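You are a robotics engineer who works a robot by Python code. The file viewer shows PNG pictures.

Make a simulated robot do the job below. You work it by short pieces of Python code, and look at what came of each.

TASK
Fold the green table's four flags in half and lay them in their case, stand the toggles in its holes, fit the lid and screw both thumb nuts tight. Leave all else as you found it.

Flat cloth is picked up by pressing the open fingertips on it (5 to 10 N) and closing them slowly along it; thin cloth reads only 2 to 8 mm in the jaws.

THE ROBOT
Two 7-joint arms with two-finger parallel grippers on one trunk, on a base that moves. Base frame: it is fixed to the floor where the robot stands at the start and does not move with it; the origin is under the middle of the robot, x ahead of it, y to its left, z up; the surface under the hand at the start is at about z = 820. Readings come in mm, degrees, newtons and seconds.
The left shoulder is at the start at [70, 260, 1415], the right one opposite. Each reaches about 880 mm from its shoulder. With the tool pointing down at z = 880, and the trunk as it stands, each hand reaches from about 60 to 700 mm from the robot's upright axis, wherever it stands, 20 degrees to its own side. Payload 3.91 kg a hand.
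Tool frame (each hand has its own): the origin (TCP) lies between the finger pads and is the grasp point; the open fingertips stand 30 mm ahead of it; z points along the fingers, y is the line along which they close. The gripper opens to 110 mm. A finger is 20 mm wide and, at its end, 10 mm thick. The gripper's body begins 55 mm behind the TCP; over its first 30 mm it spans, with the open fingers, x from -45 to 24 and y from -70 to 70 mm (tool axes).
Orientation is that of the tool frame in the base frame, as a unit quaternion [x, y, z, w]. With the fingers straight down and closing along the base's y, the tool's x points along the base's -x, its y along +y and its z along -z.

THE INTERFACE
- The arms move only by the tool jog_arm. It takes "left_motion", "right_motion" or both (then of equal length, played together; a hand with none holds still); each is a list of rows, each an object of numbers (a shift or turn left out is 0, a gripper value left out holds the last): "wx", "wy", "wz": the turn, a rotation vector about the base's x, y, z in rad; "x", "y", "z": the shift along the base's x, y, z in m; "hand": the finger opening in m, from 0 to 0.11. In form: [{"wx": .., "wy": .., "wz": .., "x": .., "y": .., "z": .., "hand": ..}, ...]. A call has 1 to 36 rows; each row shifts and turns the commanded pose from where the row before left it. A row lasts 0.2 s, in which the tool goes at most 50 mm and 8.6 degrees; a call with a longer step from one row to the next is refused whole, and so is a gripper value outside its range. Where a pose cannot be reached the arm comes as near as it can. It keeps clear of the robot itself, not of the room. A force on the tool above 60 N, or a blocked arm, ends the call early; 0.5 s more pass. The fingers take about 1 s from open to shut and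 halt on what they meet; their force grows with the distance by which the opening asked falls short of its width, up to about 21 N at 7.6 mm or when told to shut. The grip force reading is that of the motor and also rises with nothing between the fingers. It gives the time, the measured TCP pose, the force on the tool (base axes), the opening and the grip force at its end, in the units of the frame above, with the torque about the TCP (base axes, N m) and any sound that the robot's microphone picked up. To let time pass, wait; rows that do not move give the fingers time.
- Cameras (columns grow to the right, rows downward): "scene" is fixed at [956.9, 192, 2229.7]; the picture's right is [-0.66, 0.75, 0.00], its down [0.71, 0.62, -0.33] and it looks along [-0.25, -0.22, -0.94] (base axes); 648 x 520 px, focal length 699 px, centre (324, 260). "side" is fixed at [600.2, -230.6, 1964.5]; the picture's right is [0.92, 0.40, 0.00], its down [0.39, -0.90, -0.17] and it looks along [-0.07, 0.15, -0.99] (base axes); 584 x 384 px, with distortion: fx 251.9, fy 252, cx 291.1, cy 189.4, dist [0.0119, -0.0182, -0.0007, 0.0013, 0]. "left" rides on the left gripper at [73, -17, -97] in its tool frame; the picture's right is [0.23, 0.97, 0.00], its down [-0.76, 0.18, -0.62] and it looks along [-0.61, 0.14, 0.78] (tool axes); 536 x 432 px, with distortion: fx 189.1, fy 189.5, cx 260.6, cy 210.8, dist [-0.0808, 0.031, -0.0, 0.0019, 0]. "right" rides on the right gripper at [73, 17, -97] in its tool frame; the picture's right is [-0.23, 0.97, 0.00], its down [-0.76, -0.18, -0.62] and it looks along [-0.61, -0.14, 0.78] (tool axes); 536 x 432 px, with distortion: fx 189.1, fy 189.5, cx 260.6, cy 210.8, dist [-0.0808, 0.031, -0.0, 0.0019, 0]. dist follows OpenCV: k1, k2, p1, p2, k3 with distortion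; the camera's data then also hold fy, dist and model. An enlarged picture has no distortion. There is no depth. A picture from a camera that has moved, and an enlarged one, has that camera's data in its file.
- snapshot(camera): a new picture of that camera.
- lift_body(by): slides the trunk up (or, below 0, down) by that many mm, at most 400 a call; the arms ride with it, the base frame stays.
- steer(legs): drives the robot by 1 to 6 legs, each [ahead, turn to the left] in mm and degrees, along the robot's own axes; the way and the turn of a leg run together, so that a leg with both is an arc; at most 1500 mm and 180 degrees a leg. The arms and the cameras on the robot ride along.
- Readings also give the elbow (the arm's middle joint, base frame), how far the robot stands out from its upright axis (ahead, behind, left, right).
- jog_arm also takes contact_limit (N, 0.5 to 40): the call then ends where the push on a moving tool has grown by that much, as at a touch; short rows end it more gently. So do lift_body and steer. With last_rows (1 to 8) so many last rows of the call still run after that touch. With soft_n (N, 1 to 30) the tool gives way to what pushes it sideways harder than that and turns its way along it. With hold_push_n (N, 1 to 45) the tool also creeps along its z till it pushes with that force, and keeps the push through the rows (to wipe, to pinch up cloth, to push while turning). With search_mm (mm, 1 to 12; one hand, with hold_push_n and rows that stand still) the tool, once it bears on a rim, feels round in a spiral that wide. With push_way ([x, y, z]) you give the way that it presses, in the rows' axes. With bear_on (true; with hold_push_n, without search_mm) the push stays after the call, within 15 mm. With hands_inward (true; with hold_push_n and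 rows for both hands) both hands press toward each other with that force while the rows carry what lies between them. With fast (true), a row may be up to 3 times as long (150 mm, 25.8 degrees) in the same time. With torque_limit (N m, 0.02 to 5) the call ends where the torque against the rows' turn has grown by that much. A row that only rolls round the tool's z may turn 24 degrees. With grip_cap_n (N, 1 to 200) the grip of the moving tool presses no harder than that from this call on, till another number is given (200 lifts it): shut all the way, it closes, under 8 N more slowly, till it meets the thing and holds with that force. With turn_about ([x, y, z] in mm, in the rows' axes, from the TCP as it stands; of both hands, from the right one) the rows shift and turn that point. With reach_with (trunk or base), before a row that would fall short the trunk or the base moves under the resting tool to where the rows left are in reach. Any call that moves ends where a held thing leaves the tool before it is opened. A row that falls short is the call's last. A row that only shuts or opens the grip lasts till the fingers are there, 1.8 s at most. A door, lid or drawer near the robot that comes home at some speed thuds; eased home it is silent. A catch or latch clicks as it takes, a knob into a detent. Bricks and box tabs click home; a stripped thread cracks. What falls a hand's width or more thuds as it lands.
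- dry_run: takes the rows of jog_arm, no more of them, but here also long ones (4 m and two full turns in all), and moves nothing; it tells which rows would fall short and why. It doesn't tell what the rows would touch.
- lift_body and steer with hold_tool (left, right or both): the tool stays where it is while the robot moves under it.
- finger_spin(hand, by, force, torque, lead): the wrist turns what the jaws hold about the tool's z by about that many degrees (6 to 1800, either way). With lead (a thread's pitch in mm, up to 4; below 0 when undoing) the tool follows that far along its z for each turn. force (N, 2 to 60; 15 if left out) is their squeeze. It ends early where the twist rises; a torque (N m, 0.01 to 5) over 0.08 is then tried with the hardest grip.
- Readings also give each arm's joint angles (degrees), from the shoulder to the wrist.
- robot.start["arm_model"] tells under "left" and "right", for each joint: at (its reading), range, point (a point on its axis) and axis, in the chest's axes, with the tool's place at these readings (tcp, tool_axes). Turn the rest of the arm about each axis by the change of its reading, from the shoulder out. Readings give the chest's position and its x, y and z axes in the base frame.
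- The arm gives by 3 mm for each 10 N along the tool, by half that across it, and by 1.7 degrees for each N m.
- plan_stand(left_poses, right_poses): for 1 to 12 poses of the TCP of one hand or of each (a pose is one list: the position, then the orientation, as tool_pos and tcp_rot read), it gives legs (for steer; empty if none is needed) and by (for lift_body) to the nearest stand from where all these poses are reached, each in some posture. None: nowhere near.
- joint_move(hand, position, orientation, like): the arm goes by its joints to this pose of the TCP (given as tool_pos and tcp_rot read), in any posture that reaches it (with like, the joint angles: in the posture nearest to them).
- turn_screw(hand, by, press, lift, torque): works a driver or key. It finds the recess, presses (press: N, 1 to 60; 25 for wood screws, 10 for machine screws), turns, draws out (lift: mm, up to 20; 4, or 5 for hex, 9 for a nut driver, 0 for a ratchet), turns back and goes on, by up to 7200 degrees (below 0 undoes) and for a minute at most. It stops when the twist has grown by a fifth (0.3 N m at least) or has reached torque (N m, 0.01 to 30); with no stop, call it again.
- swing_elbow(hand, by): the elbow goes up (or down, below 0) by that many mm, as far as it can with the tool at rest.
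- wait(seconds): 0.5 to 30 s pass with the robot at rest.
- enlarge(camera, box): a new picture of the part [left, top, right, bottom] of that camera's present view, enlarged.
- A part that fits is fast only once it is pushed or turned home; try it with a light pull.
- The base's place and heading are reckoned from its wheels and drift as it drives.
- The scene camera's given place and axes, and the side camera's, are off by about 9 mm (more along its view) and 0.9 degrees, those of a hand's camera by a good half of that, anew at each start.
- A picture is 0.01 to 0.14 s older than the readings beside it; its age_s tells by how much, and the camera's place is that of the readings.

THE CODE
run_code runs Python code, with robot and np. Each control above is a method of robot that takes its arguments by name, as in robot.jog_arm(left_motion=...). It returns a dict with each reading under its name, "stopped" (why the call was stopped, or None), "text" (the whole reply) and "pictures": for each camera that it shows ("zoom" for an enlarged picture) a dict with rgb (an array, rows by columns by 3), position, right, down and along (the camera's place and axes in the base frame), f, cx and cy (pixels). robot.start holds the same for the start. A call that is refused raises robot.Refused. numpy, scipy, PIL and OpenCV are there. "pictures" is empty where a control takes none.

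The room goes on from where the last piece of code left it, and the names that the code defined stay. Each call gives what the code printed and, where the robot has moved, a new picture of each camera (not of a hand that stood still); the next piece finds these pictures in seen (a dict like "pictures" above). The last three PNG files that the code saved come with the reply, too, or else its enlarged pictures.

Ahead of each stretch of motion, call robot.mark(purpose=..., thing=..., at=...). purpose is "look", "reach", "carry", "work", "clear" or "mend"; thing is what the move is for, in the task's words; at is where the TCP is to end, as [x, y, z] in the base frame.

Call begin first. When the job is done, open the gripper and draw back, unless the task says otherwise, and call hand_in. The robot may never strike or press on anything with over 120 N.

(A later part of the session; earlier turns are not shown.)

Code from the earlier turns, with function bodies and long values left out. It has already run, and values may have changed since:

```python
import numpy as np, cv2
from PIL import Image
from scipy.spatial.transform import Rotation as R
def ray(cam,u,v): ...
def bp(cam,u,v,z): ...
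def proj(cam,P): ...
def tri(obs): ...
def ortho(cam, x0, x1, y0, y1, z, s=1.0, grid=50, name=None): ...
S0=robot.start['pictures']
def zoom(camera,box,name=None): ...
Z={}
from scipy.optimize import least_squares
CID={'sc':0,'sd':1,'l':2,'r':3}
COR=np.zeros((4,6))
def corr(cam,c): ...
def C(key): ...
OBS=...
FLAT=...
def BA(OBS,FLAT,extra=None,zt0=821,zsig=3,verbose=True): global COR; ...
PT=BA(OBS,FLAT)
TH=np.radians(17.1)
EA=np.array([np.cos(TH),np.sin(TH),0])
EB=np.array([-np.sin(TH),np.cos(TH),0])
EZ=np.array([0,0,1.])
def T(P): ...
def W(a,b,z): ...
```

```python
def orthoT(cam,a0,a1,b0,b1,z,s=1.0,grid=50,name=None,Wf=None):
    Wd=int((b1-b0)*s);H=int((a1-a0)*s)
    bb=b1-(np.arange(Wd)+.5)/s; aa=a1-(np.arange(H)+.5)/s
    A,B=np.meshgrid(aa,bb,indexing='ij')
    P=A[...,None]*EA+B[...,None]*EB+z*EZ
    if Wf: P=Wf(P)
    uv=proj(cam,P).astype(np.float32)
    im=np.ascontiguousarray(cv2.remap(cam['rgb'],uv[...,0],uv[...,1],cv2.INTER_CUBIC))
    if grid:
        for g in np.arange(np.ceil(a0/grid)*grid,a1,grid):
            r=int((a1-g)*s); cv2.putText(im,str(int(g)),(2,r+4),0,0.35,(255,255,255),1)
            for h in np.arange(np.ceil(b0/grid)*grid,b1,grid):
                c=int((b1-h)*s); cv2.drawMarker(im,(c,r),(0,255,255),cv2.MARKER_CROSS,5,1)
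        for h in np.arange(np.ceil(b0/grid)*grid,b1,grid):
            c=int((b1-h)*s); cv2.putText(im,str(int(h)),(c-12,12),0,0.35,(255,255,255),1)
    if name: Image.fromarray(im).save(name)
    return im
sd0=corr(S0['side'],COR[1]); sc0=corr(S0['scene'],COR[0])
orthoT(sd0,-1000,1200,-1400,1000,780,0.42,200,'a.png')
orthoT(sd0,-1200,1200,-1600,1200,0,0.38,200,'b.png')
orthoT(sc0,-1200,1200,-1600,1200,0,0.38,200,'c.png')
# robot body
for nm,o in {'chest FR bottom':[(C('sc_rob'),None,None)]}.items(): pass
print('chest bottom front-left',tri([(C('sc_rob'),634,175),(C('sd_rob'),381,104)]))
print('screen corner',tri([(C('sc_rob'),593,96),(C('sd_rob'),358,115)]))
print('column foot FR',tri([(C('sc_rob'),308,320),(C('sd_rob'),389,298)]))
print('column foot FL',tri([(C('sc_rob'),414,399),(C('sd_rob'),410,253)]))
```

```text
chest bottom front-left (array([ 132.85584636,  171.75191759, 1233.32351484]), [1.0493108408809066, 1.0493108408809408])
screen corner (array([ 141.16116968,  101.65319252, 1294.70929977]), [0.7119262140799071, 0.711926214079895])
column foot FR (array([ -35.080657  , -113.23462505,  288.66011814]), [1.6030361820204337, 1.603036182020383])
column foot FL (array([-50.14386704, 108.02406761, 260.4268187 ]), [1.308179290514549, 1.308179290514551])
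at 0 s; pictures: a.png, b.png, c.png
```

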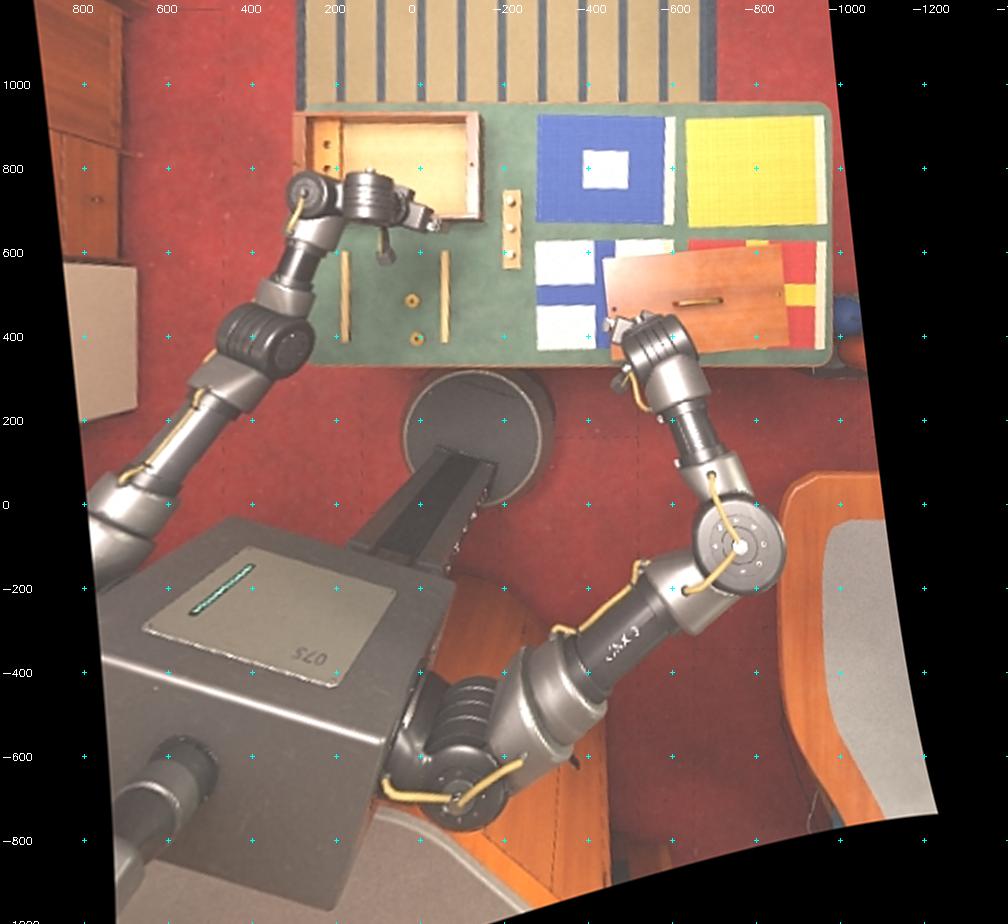

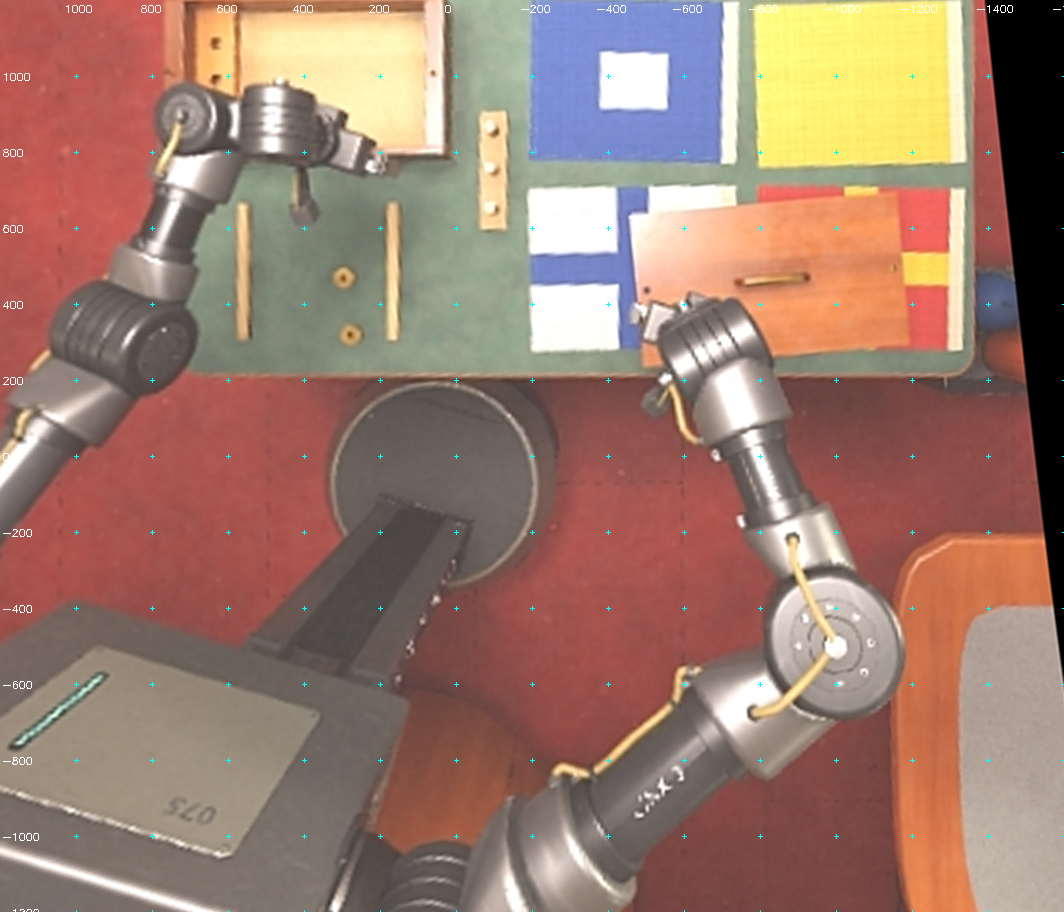

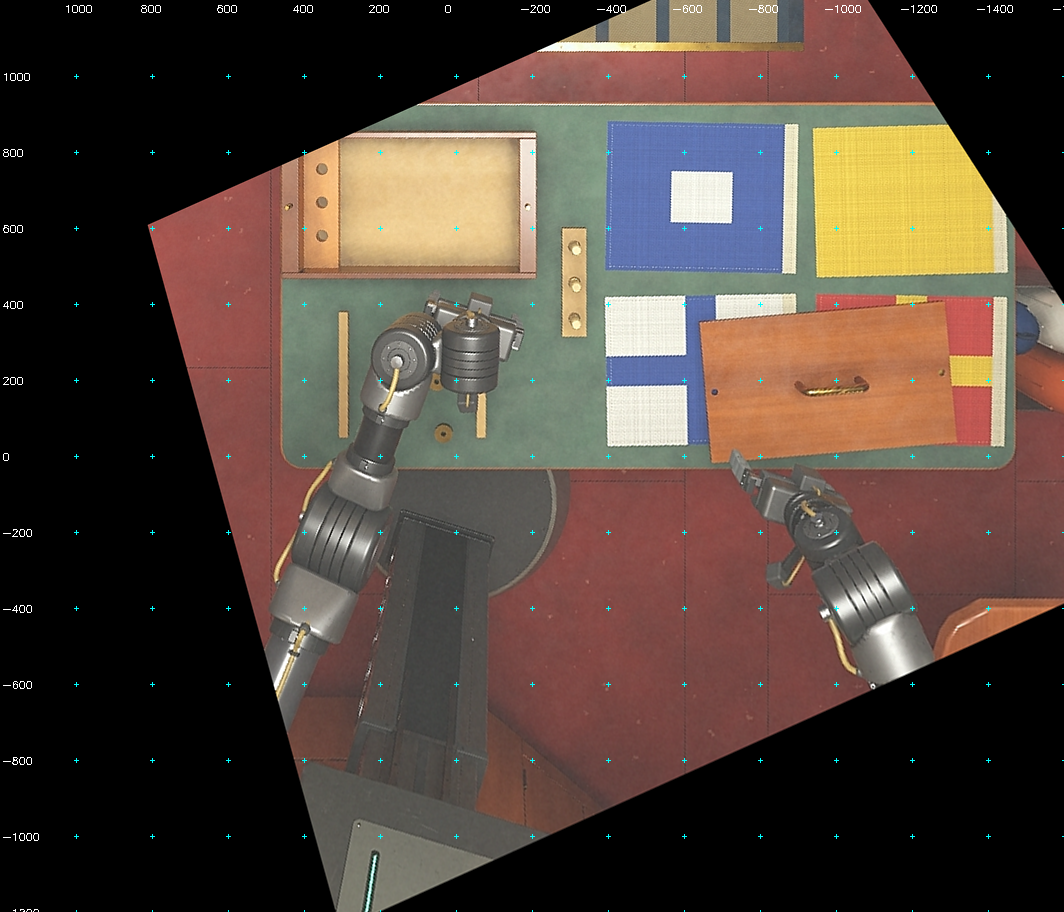

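```python
def tt(*obs):
    P,e=tri([(C(k),u,v) for k,u,v in obs]); return np.round(T(P),1),np.round(e,1)
print('floor NR inner',T(bp(C('sc_case'),297,96,828)), T(bp(C('l_case'),110,389,828)))
print('endwall R inner top near',tt(('sc_case',298,77),('sd_tog',331,56),('l_case',70,279)))
print('block top near right',tt(('sc_holes',261,27),('l_holes',208,95)))
print('block top far right', T(bp(C('l_holes'),88,383,847)),T(bp(C('sd_case'),354,173,847)))
print('block top far left', T(bp(C('l_holes'),170,379,847)),T(bp(C('sd_case'),358,109,847)))
print('block top near left', T(bp(C('sc_holes'),391,81,847)))
print('endwall L top inner near',tt(('sc_holes',416,76),('l_holes',427,84)))
print('case NL outer',tt(('sc_holes',488,79),('l_holes',508,53)))
print('case FR outer',T(bp(C('sc_case'),78,456,882)))
print('stud base L',tt(('sc_holes',362,342),('l_holes',317,291),('sd_case',241,57)))
print('handle foot L',tt(('sc_lid',381,267),('r_lid',207,318)))
print('handle top mid',tt(('sc_lid',317,226),('sd_lid',187,107)))
print('desk corner',tri([(sc0,150,21),(sd0,178,333)]))
orthoT(C('sc_holes'),640,900,100,280,847,3,20,'a.png')
Z['sc_handle']=zoom('scene',[140,150,220,210],'b.png')
Z['sd_handle']=zoom('side',[245,262,315,315],'c.png')
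```

```text
floor NR inner [ 675.40665239 -136.27270276  828.        ] [ 874.85152716 -139.23327828  828.        ]
endwall R inner top near (array([ 677.2, -138.5,  882.7]), array([0.4, 1.1, 0.8]))
block top near right (array([683.6, 150.9, 859.9]), array([4.8, 4.8]))
block top far right [890.60247099 160.95977474 847.        ] [889.1723264  156.66283976 847.        ]
block top far left [890.40164271 214.44206742 847.        ] [889.87954815 212.17428298 847.        ]
block top near left [676.33053635 212.67930489 847.        ]
endwall L top inner near (array([677.7, 213.4, 883.2]), array([0.5, 0.5]))
case NL outer (array([667.4, 240. , 881.3]), array([0.3, 0.3]))
case FR outer [ 899.56446843 -163.59186468  882.        ]
stud base L (array([783.4, 225.2, 885.5]), array([0.1, 0.4, 0.4]))
handle foot L (array([ 479.3, -601.5,  828.6]), array([0.9, 0.9]))
handle top mid (array([ 485.4, -644.8,  876.2]), array([0., 0.]))
desk corner (array([ 344.03531713, -867.23458614,  764.54686534]), [37.53171035549431, 37.531710355494475])
at 0 s; pictures: a.png, b.png, c.png
```

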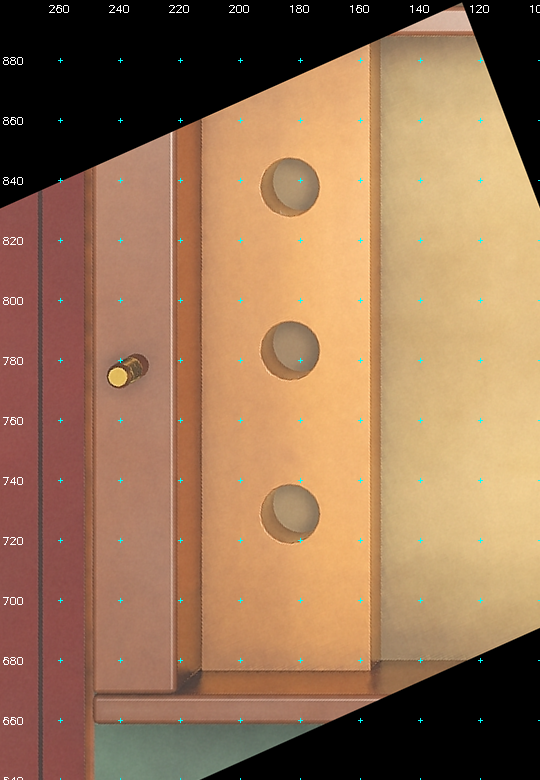

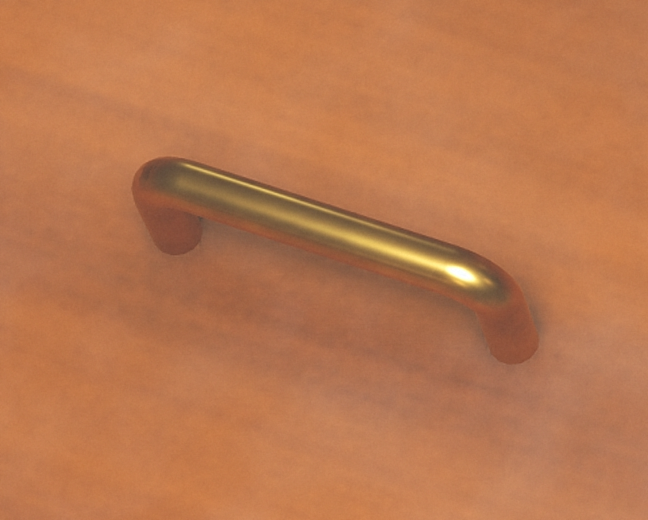

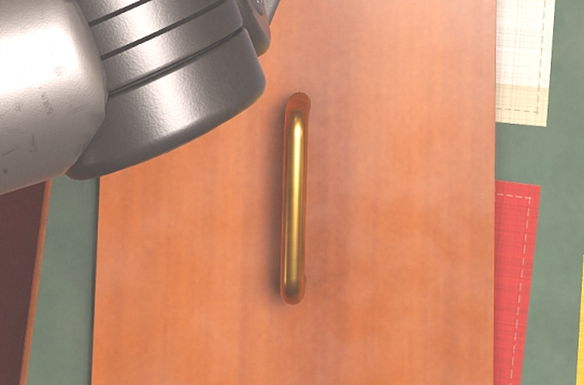

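```python
AM=robot.start['arm_model']
def rotm(ax,ang):
    x,y,z=ax; c=np.cos(ang); s=np.sin(ang); t=1-c
    return np.array([[t*x*x+c,t*x*y-s*z,t*x*z+s*y],[t*x*y+s*z,t*y*y+c,t*y*z-s*x],[t*x*z-s*y,t*y*z+s*x,t*z*z+c]])
AMP={h:(np.array(AM[h]['at']),np.array(AM[h]['point']),np.array([np.array(a)/np.linalg.norm(a) for a in AM[h]['axis']]),np.array(AM[h]['tcp']),np.array(AM[h]['tool_axes']).T,np.array(AM[h]['range'])) for h in AM}
def fk(h,q):
    at,pts,axs,tcp,Rt,rng=AMP[h]
    Rm=np.eye(3);t=np.zeros(3);P=[];A=[]
    for i in range(7):
        p=Rm@pts[i]+t;a=Rm@axs[i];P.append(p);A.append(a)
        Ri=rotm(a,np.radians(q[i]-at[i]))
        Rm=Ri@Rm; t=Ri@(t-p)+p
    return Rm@tcp+t,Rm@Rt,np.array(P),np.array(A)
def ik(h,p,Rd,q0,it=80,wq=0.0):
    rng=AMP[h][5]; q=np.array(q0,float)
    for k in range(it):
        x,Rm,P,A=fk(h,q)
        e=np.concatenate([(p-x),200*R.from_matrix(Rd@Rm.T).as_rotvec()])
        if np.linalg.norm(e)<0.2: break
        J=np.concatenate([np.cross(A,x-P).T,200*A.T])
        free=np.ones(7)
        for _ in range(2):
            Jf=J*free
            dq=np.degrees(Jf.T@np.linalg.solve(Jf@Jf.T+(15**2)*np.eye(6),e))
            hit=((q<=rng[:,0]+3.01)&(dq<0))|((q>=rng[:,1]-3.01)&(dq>0))
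            if not hit.any(): break
            free[hit]=0
        m=np.abs(dq).max()
        if m>15: dq*=15/m
        q=np.clip(q+dq,rng[:,0]+3,rng[:,1]-3)
    return q,np.linalg.norm(e)
def Rdown(camdir_deg):
    # tool down, tool x (camera side) toward that heading
    c,s=np.cos(np.radians(camdir_deg)),np.sin(np.radians(camdir_deg))
    x=np.array([c,s,0]);z=np.array([0,0,-1.]);return np.stack([x,np.cross(z,x),z],1)
def Rz(d): return rotm([0,0,1],np.radians(d))
def to_chest(p_tab,camdir_tab,stand,cz):
    a,b,h=stand
    return Rz(-h)@(np.array(p_tab,float)-[a,b,cz]),Rdown(camdir_tab-h)
rs=np.random.RandomState(0)
def ik_all(h,p,Rd,n=30):
    rng=AMP[h][5];out=[]
    for i in range(n):
        q,e=ik(h,p,Rd,rng[:,0]+(rng[:,1]-rng[:,0])*rs.rand(7))
        if e<0.5: out.append(q)
    return out
import time;t0=time.time()
np.set_printoptions(suppress=True,precision=1,linewidth=170)
for h,pt,cd,st in [('left',(885,-444,851),0,(200,-200,-35)),('right',(695,-444,851),180,(200,-200,-35))]:
  for cz in (1150,1250):
    p,Rd=to_chest(pt,cd,st,cz); print(h,cz,p)
    for q in ik_all(h,p,Rd,14): print('  ',q,fk(h,q)[2][3],fk(h,q)[2][4]-p)
print(time.time()-t0)
```

```text
left 1150 [ 701.1  193.  -299. ]
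   [  96.3   -1.6 -144.    37.1  -55.5   45.1   -4.7] [447.9 231.5  16.4] [-42.3 -35.  244.6]
   [  65.7   -8.   -17.7   31.9   61.5 -104.7  169. ] [ 422.1  198.1 -126.8] [-52.4 -53.8 170.4]
   [  65.7   -8.1  -17.7   31.8   61.4 -104.6  169. ] [ 422.1  198.  -126.5] [-52.3 -53.9 170.5]
   [  90.9   -5.5 -139.6   21.   -68.3   45.8  -19.7] [444.8 204.3 -17.5] [-32.2 -45.3 243.9]
   [ 94.6  -9.8 141.9  32.5  60.7  44.2  92.4] [446.6 214.8   6. ] [-29.2  45.5 245.5]
   [  56.4   -5.3   -0.9   52.8   -6.6 -109.5 -133.9] [ 400.8  225.  -182.3] [-71.7  14.2 164.2]
   [  91.    -5.4 -139.5   21.2  -68.2   45.7  -19.5] [444.9 204.9 -16.9] [-32.2 -45.1 244. ]
   [ 69.4  -1.1   8.2  24.3 -66.8 -98.8 -80.3] [ 434.7  257.3 -104.1] [-32.8  69.3 178.2]
   [  90.9   -5.5 -139.6   21.   -68.3   45.9  -19.7] [444.8 204.2 -17.6] [-32.2 -45.3 243.9]
   [ 95.8 -10.4 144.   35.8  57.4  44.6  88.8] [445.8 210.2  13.1] [-32.5  43.8 245.1]
   [  56.4   -4.9   -5.3   52.9    5.1 -109.5 -142.8] [ 400.6  225.3 -182.8] [-73.2   2.9 164.2]
   [  90.9   -5.5 -139.6   21.   -68.3   45.8  -19.7] [444.8 204.3 -17.5] [-32.2 -45.3 243.9]
   [  56.6   -5.5    1.    52.4  -11.6 -109.5 -130. ] [ 401.3  224.9 -181.4] [-70.6  19.  164.2]
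left 1250 [ 701.1  193.  -399. ]
   [  53.7   -5.1   -3.9   39.8    2.   -93.7 -140.6] [ 391.8  224.9 -197.8] [-77.1   6.  185.1]
right 1150 [ 545.4   84.  -299. ]
   [  93.7  -18.3 -108.4   53.7  -76.1   14.3  128.1] [ 419.7 -113.3   12.6] [-18.5   5.5 265.2]
right 1250 [ 545.4   84.  -399. ]
0.6728448867797852
at 0 s; pictures: none, as the robot has not moved
```

```python
ST=dict(robot.start)
def upd(r,show=True):
    global ST
    for k,v in r.items():
        if k not in('pictures',): ST[k]=v
    if show: brief(r)
    return r
def brief(r):
    print('t',r.get('t'),'stopped:',r.get('stopped'))
    for h in('left','right'):
        if h+'_tool_pos' in r:
            Rm=R.from_quat(r[h+'_tcp_rot']).as_matrix()
            print(' ',h,'T',T(r[h+'_tool_pos']),'camdir %.1f'%(np.degrees(np.arctan2(Rm[1,0],Rm[0,0])-TH)),'zT',np.round(T(Rm[:,2]),3).tolist(),'F',T(r[h+'_ft_force']),'w',r[h+'_width'],'g',r[h+'_grasp_force'],'q',np.array(r[h+'_joint angles']))
    print('  stand',stand(),'chest z',ST['chest position'][2])
def stand():
    x,y,h=ST['robot x, y, heading']; p=T([x,y,0]); return np.array([p[0],p[1],h-np.degrees(TH)])
def pose(h): return np.array(ST[h+'_tool_pos'],float),R.from_quat(ST[h+'_tcp_rot']).as_matrix()
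RT=Rz(np.degrees(TH))
def PT_(a,b,z,cd,tilt=None):
    Rm=Rdown(cd)
    if tilt is not None: Rm=R.from_rotvec(np.radians(tilt)).as_matrix()@Rm
    return W(a,b,z),RT@Rm
def row(p0,R0,p1,R1,hand=None):
    d=(p1-p0)/1000; w=R.from_matrix(R1@R0.T).as_rotvec()
    o=dict(x=float(d[0]),y=float(d[1]),z=float(d[2]),wx=float(w[0]),wy=float(w[1]),wz=float(w[2]))
    if hand is not None: o['hand']=float(hand)/1000
    return o
def line_rows(p0,R0,p1,R1,n,yaw=None):
    out=[];pp,RR=p0,R0
    w=R.from_matrix(R1@R0.T).as_rotvec()
    if yaw is not None and np.sign(w[2])!=np.sign(yaw) and abs(yaw)>90: w=w*(1-2*np.pi/np.linalg.norm(w))
    for i in range(1,n+1):
        s=i/n; p=p0+(p1-p0)*s; Rm=R.from_rotvec(w*s).as_matrix()@R0
        out.append(row(pp,RR,p,Rm)); pp,RR=p,Rm
    return out
def emu(a,b,z,cd,st,cz,tilt=None):
    # pose in the present base frame that equals that table pose seen from another stand
    p,Rm=PT_(a,b,z,cd,tilt); s=stand()
    Q=Rz(s[2]-st[2])
    return W(s[0],s[1],ST['chest position'][2])+Q@(p-W(st[0],st[1],cz)),Q@Rm
st=(250,-250,-30);cz=1250
for cdl,cdr in[(0,180),(180,180)]:
    L=line_rows(*pose('left'),*emu(885,-444,851,cdl,st,cz),8,yaw=-150 if cdl==0 else None)
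    Rr=line_rows(*pose('right'),*emu(695,-444,851,cdr,st,cz),8)
    r=robot.dry_run(left_motion=L,right_motion=Rr); print(cdl,cdr,r['text'])
print(r.keys())
```

```text
0 180 every row is in reach
180 180 every row is in reach
dict_keys(['stopped', 'text', 'every row is in reach', 'pictures'])
at 0 s; pictures: scene, side
```

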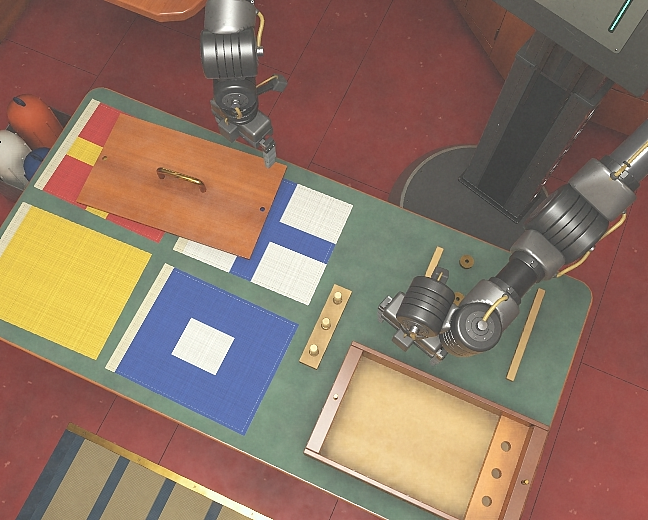

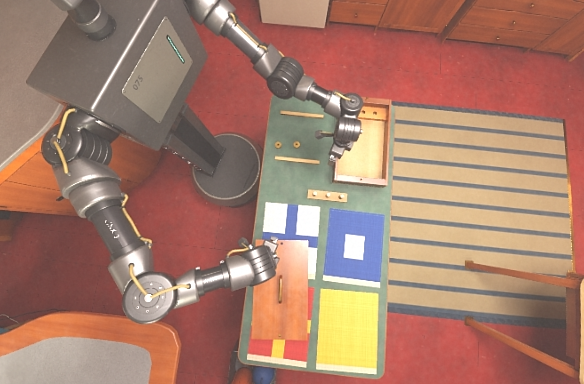

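```python
def tip_pose(a,b,ztip,cd,tau):
    # TCP table coords for a fingertip place, fingers leaning by tau toward +a
    return (a-30*np.sin(np.radians(tau)),b,ztip+30*np.cos(np.radians(tau)),cd)
def dry_seq(seqL,seqR,ns,startL=None,startR=None):
    out={}
    for h,seq in(('left',seqL),('right',seqR)):
        if seq is None: continue
        p,Rm=pose(h); rows=[]
        for (p1,R1),n in zip(seq,ns):
            rows+=line_rows(p,Rm,p1,R1,n); p,Rm=p1,R1
        out[h+'_motion']=rows
    return robot.dry_run(**out)['text']
def flagseq(fa,fb,sf,sc,cz,cdl):
    L=[];Rr=[]
    for out,s,cd in((L,1,cdl),(Rr,-1,180)):
        out.append(emu(fa+94*s,fb,950,cd,sf,cz))
        out.append(emu(fa+94*s,fb,851,cd,sf,cz))
        out.append(emu(fa+94*s,fb,1090,cd,sf,cz))
        out.append(emu(*tip_pose(865,8+94*s,1060,cd+90,10),sc,cz,[0,-10,0]))
        out.append(emu(*tip_pose(865,8+94*s,958,cd+90,15),sc,cz,[0,-15,0]))
        out.append(emu(*tip_pose(740,8+94*s,843,cd+90,25),sc,cz,[0,-25,0]))
    return L,Rr
for cdl in(0,180):
  for cz in (1250,1320):
    for nm,fa,fb,sf,sc in[('blue',790,-444,(240,-190,-30),(240,-190,15)),('blue',790,-444,(230,-160,-35),(230,-160,10)),('yel',779,-786,(240,-450,-42),(220,-280,20))]:
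        L,Rr=flagseq(fa,fb,sf,sc,cz,cdl)
        print(cdl,cz,nm,sf,sc,dry_seq(L,Rr,[6,2,4,6,2,3]))
```

```text
0 1250 blue (240, -190, -30) (240, -190, 15) left hand would fall short: row 14, 15, 16, 17, 18, 19, 20, 21, 22, 23 (row 14: joint 4, 5 at its end (1 is at the shoulder); short by 4.0 mm and 4.0 degrees; another posture of the arm reaches the last pose; with reach_with the robot looks for a place from which the rows are in reach)
0 1250 blue (230, -160, -35) (230, -160, 10) left hand would fall short: row 14, 15, 16, 17, 18, 19, 20, 21, 22, 23 (row 14: joint 4, 5 at its end (1 is at the shoulder); short by 5.0 mm and 4.0 degrees; another posture of the arm reaches the last pose; with reach_with the robot looks for a place from which the rows are in reach)
0 1250 yel (240, -450, -42) (220, -280, 20) left hand would fall short: row 23 (row 23: the arm would meet the robot's body; short by 24.0 mm and 1.0 degrees; another posture of the arm reaches the last pose; with reach_with the robot looks for a place from which the rows are in reach)
0 1320 blue (240, -190, -30) (240, -190, 15) left hand would fall short: row 14, 15, 16, 17, 18, 19, 20, 21, 22, 23 (row 14: joint 4, 5 at its end (1 is at the shoulder); short by 3.0 mm and 4.0 degrees; another posture of the arm reaches the last pose; with reach_with the robot looks for a place from which the rows are in reach)
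0 1320 blue (230, -160, -35) (230, -160, 10) left hand would fall short: row 8, 14, 15, 16, 17, 18, 19, 20, 21, 22, 23 (row 8: the arm is stretched; short by 11.0 mm and 0.0 degrees; another posture of the arm reaches the last pose; with reach_with the robot looks for a place from which the rows are in reach)
0 1320 yel (240, -450, -42) (220, -280, 20) every row is in reach
180 1250 blue (240, -190, -30) (240, -190, 15) left hand would fall short: row 14, 15, 16, 17, 18, 19, 20, 21, 22, 23 (row 14: joint 4, 5 at its end (1 is at the shoulder); short by 4.0 mm and 4.0 degrees; another posture of the arm reaches the last pose; with reach_with the robot looks for a place from which the rows are in reach)
180 1250 blue (230, -160, -35) (230, -160, 10) left hand would fall short: row 14, 15, 16, 17, 18, 19, 20, 21, 22, 23 (row 14: joint 4, 5 at its end (1 is at the shoulder); short by 5.0 mm and 4.0 degrees; another posture of the arm reaches the last pose; with reach_with the robot looks for a place from which the rows are in reach)
180 1250 yel (240, -450, -42) (220, -280, 20) left hand would fall short: row 23 (row 23: the arm would meet the robot's body; short by 18.0 mm and 1.0 degrees; another posture of the arm reaches the last pose; with reach_with the robot looks for a place from which the rows are in reach)
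180 1320 blue (240, -190, -30) (240, -190, 15) left hand would fall short: row 12, 13, 14, 15, 16, 17, 18 (row 12: joint 6 at its end (1 is at the shoulder); short by 24.0 mm and 0.0 degrees; another posture of the arm reaches the last pose; with reach_with the robot looks for a place from which the rows are in reach)
180 1320 blue (230, -160, -35) (230, -160, 10) left hand would fall short: row 8, 14, 15, 16, 17, 18, 19, 20, 21, 22, 23 (row 8: the arm is stretched; short by 10.0 mm and 0.0 degrees; another posture of the arm reaches the last pose; with reach_with the robot looks for a place from which the rows are in reach)
180 1320 yel (240, -450, -42) (220, -280, 20) every row is in reach
at 0 s; pictures: scene, side
```

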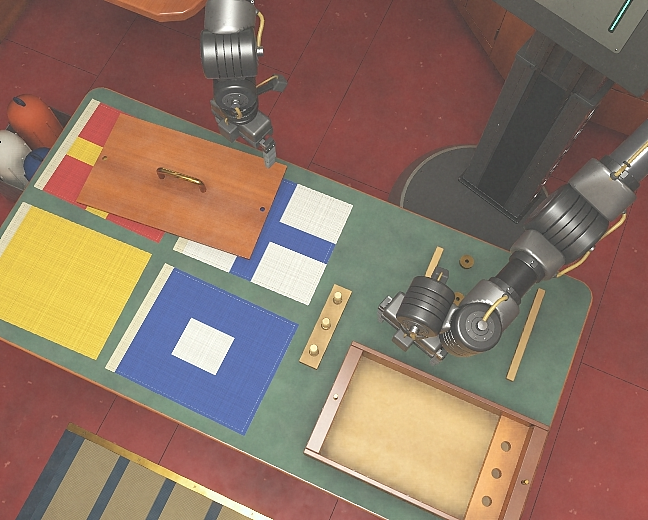

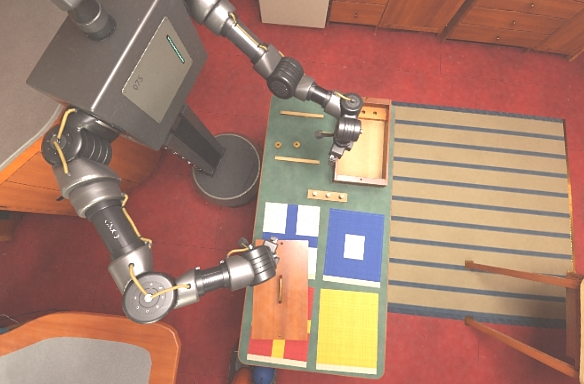

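```python
def margin(h,q):
    rng=AMP[h][5]; return np.minimum(q-rng[:,0],rng[:,1]-q)
def ik_opt(h,p,Rd,q0,steps=25):
    q,e=ik(h,p,Rd,q0)
    rng=AMP[h][5]
    for k in range(steps):
        x,Rm,P,A=fk(h,q); J=np.concatenate([np.cross(A,x-P).T,200*A.T])
        n=np.linalg.svd(J)[2][-1]
        def cost(qq): return np.sum(1/np.maximum(margin(h,qq),1))
        g=cost(q+n*.5)-cost(q-n*.5)
        q2,e2=ik(h,p,Rd,q-np.sign(g)*n*3)
        if e2<max(0.5,e) and cost(q2)<cost(q): q,e=q2,e2
        else: break
    return q,e
def chest_pose(a,b,z,cd,st,cz,tilt=None):
    Rm=Rdown(cd)
    if tilt is not None: Rm=R.from_rotvec(np.radians(tilt)).as_matrix()@Rm
    return Rz(-st[2])@(np.array([a-st[0],b-st[1],z-cz],float)),Rz(-st[2])@Rm
def keyposes(h,fa,fb,sf,sc,cz,cd):
    s=1 if h=='left' else -1
    return [chest_pose(fa+94*s,fb,950,cd,sf,cz),chest_pose(fa+94*s,fb,851,cd,sf,cz),chest_pose(fa+94*s,fb,1085,cd,sf,cz),
      chest_pose(*tip_pose(865,8+94*s,1060,cd+90,10),sc,cz,[0,-10,0]),chest_pose(*tip_pose(865,8+94*s,958,cd+90,15),sc,cz,[0,-15,0]),chest_pose(*tip_pose(740,8+94*s,843,cd+90,25),sc,cz,[0,-25,0])]
def follow(h,K,q0,n=5):
    q,e=ik_opt(h,*K[0],q0); out=[q];worst=margin(h,q).min();we=e
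    for (p0,R0),(p1,R1) in zip(K[:-1],K[1:]):
        w=R.from_matrix(R1@R0.T).as_rotvec()
        for i in range(1,n+1):
            q,e=ik_opt(h,p0+(p1-p0)*i/n,R.from_rotvec(w*i/n).as_matrix()@R0,q,6); worst=min(worst,margin(h,q).min());we=max(we,e)
        out.append(q)
    return np.array(out),worst,we
def branches(h,K,n=14):
    res=[]
    for q in ik_all(h,*K[0],n):
        q,e=ik_opt(h,*K[0],q)
        if any(np.abs(q-r[0][0]).max()<12 for r in res): continue
        res.append(follow(h,K,q))
    return sorted(res,key=lambda r:-r[1])
t0=time.time()
for cz in(1270,1320):
  for h,cd in(('left',0),('left',180),('right',180)):
    K=keyposes(h,790,-444,(250,-230,-32),(250,-230,18),cz,cd)
    for Q,w,e in branches(h,K)[:2]:
        print(cz,h,cd,'margin %.1f err %.1f'%(w,e)); 
        if e<1: print(np.hstack([Q,[fk(h,q)[2][3] for q in Q]]).round(0))
print(time.time()-t0)
```

```text
1270 left 180 margin 3.0 err 7.6
1270 left 180 margin 3.0 err 129.0
1270 right 180 margin 10.8 err 0.2
[[  97.  -11. -114.   80.  -66.   11.  150.  434. -159.   33.]
 [  82.  -12. -113.   68.  -67.    1.  140.  428. -152.  -62.]
 [ 115.  -10. -112.   85.  -66.   27.  154.  408. -167.  145.]
 [ 114.   -4. -124.   72.  -64.   24.   94.  419. -210.  140.]
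 [ 102.   -3. -120.   73.  -65.    5.   95.  442. -216.   61.]
 [  89.  -11. -123.   92.  -70.  -23.  123.  436. -164.  -25.]]
1320 left 0 margin 17.0 err 0.2
[[  89.    3. -123.   49.  -64.   20.   -7.  449.  257.  -21.]
 [  76.   -5. -130.   26.  -57.   26.  -14.  428.  204. -111.]
 [ 106.    5. -128.   61.  -65.   31.   -0.  439.  269.   89.]
 [ 104.    6. -121.   61.  -63.   20.   41.  441.  273.   79.]
 [  91.   10. -112.   62.  -59.    2.   37.  447.  299.   -6.]
 [  66.   31.  -94.   95.  -52.  -38.   32.  380.  427. -143.]]
1320 left 0 margin 3.0 err 123.0
1320 left 180 margin 3.0 err 56.5
1320 left 180 margin 3.0 err 120.1
1320 right 180 margin 9.9 err 0.2
[[  90.  -12. -114.   75.  -67.    6.  145.  435. -156.  -15.]
 [  74.  -13. -111.   59.  -67.   -5.  132.  415. -146. -110.]
 [ 108.  -10. -112.   84.  -66.   20.  153.  422. -165.  104.]
 [ 108.   -3. -123.   71.  -64.   18.   93.  432. -213.  103.]
 [  95.   -3. -120.   70.  -64.    0.   93.  446. -214.   19.]
 [  80.  -10. -122.   84.  -69.  -29.  117.  430. -169.  -78.]]
3.8421168327331543
at 0 s; pictures: none, as the robot has not moved
```

```python
s=stand(); tgt=np.array([250,-230,-32.])
ch=np.degrees(np.arctan2(tgt[1]-s[1],tgt[0]-s[0])); h1=2*ch-tgt[2]
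print(s,ch,h1)
robot.mark(purpose='reach',thing='blue flag',at=W(884,-444,851).tolist())
r=upd(robot.steer(legs=[[0,float(h1-s[2])]]))
print(r['text'])
```

```text
[ -0.8   2.5 -17.2] -42.8384345944042 -53.676869188808396
t 2.5 stopped: None
  left T [ 476.2 -445.5 1020.1] camdir 125.7 zT [0.0, 0.0, -1.0] F [-0.2 -0.2  0. ] w 110.0 g 0.0 q [  52.9   -8.     7.2   40.5  -74.  -101.    75.6]
  right T [  39.4 -654.4 1053.3] camdir 125.8 zT [-0.002, 0.001, -1.0] F [-0.1  0.2  0. ] w 110.0 g 0.1 q [  89.2   40.2 -109.7   85.5  -69.9    1.   135.6]
  stand [ -2.9   1.9 -54. ] chest z 1415.3
t: 2.5
left_tool_pos: [586.1, -285.8, 1020.1]
left_tcp_rot: [0.319, 0.948, 0.0, 0.0]
left_ft_force: [-0.1, -0.2, 0.0]
left_moment: [0.04, -0.02, 0.01]
left_width: 110.0
left_grasp_force: 0.0
left_joint angles: [52.9, -8.0, 7.2, 40.5, -74.0, -101.0, 75.6]
left_elbow: [437.0, -65.0, 1214.0]
right_tool_pos: [230.1, -613.9, 1053.3]
right_tcp_rot: [0.318, 0.948, 0.0, -0.001]
right_ft_force: [-0.2, 0.2, 0.0]
right_moment: [-0.02, -0.02, 0.0]
right_width: 110.0
right_grasp_force: 0.1
right_joint angles: [89.2, 40.2, -109.7, 85.5, -69.9, 1.0, 135.6]
right_elbow: [10.0, -612.0, 1401.0]
trunk travel left (down, up): [-925.0, 15.0]
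robot x, y, heading: [-3.3, 1.0, -36.9]
stands out: [690.0, 280.0, 320.0, 560.0]
chest position: [-0.5, -0.8, 1415.3]
chest axes: [[0.7976, -0.6032, 0.0], [0.6032, 0.7976, 0.0007], [-0.0004, -0.0006, 1.0]]
at 3 s; pictures: scene, right, left, side
```

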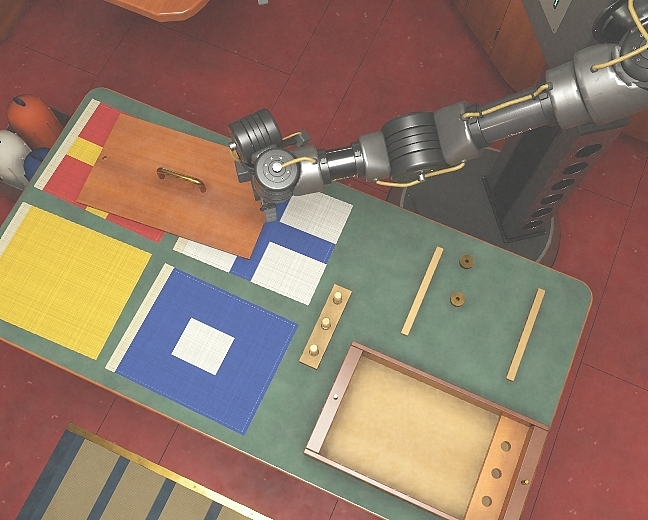

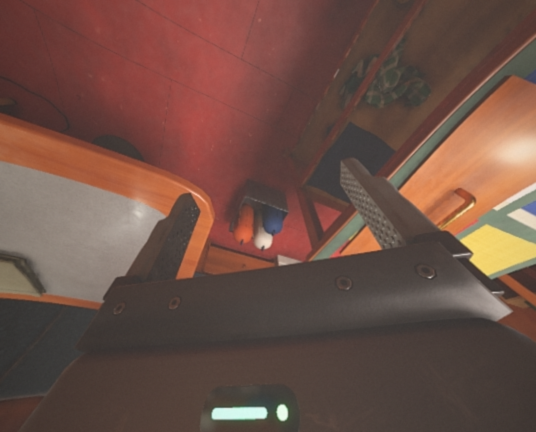

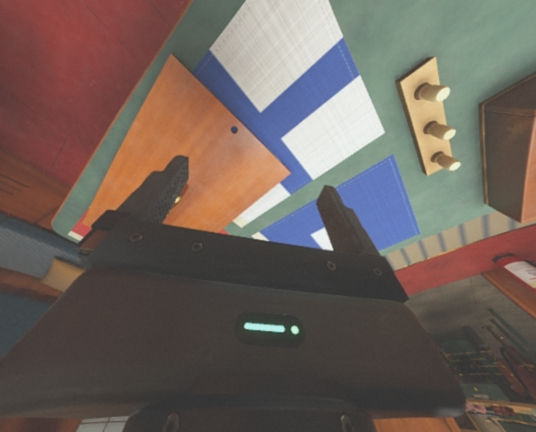

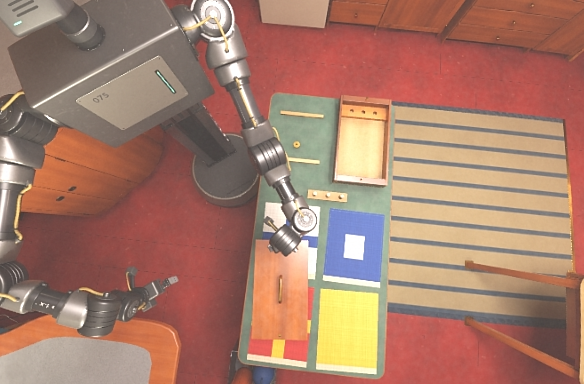

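```python
Z['r_under']=zoom('right',[250,0,536,230],'a.png')
z=Z['r_under']; im=(255*(z['rgb']/255.)**0.6).astype(np.uint8); Image.fromarray(cv2.resize(im,None,fx=1.6,fy=1.6,interpolation=cv2.INTER_CUBIC)).save('a.png')
c=dict(C('r_under')); c['rgb']=im
orthoT(c,100,1000,-1150,0,0,0.7,100,'b.png')
Z['r_under2']=zoom('right',[270,120,370,220])
im=(255*(Z['r_under2']['rgb']/255.)**0.6).astype(np.uint8); Image.fromarray(cv2.resize(im,None,fx=1.6,fy=1.6,interpolation=cv2.INTER_CUBIC)).save('c.png')
print(T(c['position']))
```

```text
[  12.1 -587.  1144. ]
at 3 s; pictures: a.png, b.png, c.png
```

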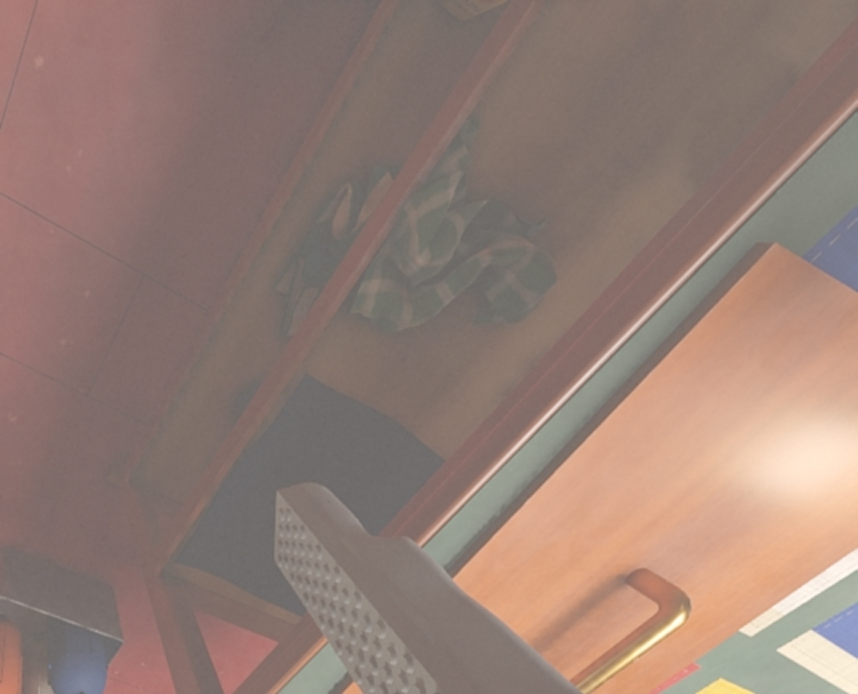

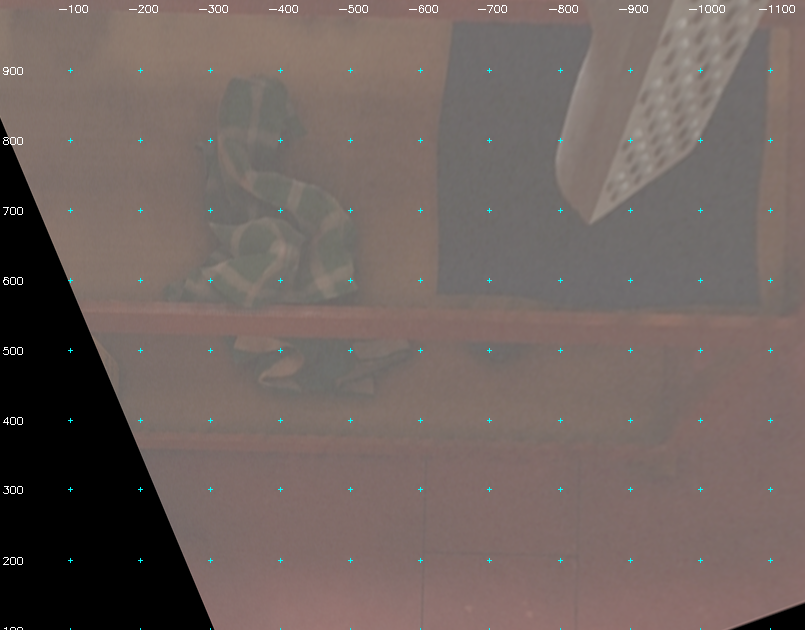

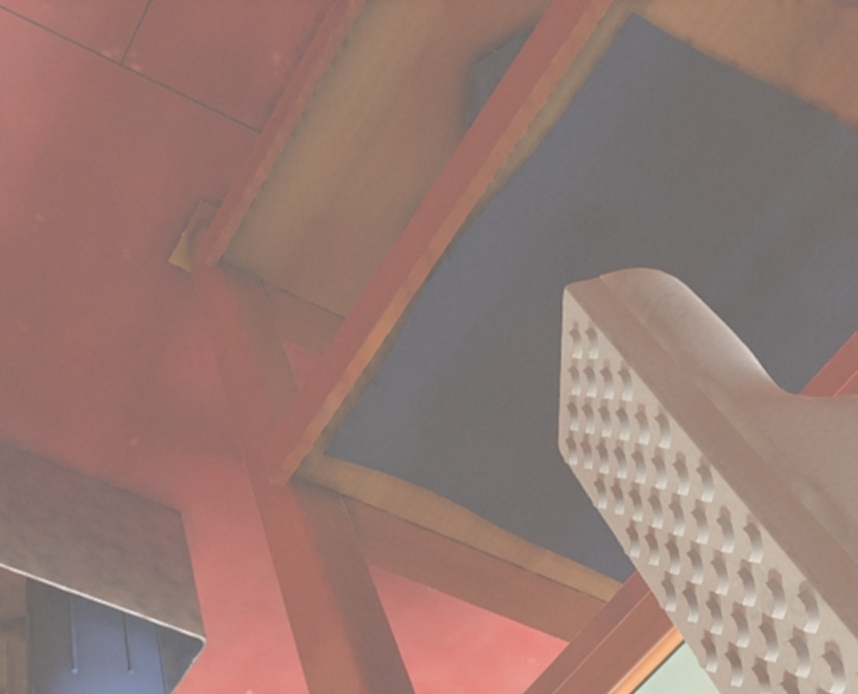

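```python
def big(z,name,k=2,gam=1.0,box=None):
    im=z['rgb']
    if box: im=im[box[1]:box[3],box[0]:box[2]]
    im=(255*(im/255.)**gam).astype(np.uint8)
    Image.fromarray(cv2.resize(im,None,fx=k,fy=k,interpolation=cv2.INTER_CUBIC)).save(name)
Z['sc_nut2']=zoom('scene',[390,245,498,345]); big(Z['sc_nut2'],'a.png',2,0.8)
Z['sd_nut2']=zoom('side',[260,105,340,170]); big(Z['sd_nut2'],'b.png',2)
Z['l_tog2']=zoom('left',[370,45,500,190]); big(Z['l_tog2'],'c.png',2)
print(Z['sc_nut2']['f'],Z['sd_nut2']['f'])
```

```text
3636.9 1494.9
at 3 s; pictures: a.png, b.png, c.png
```

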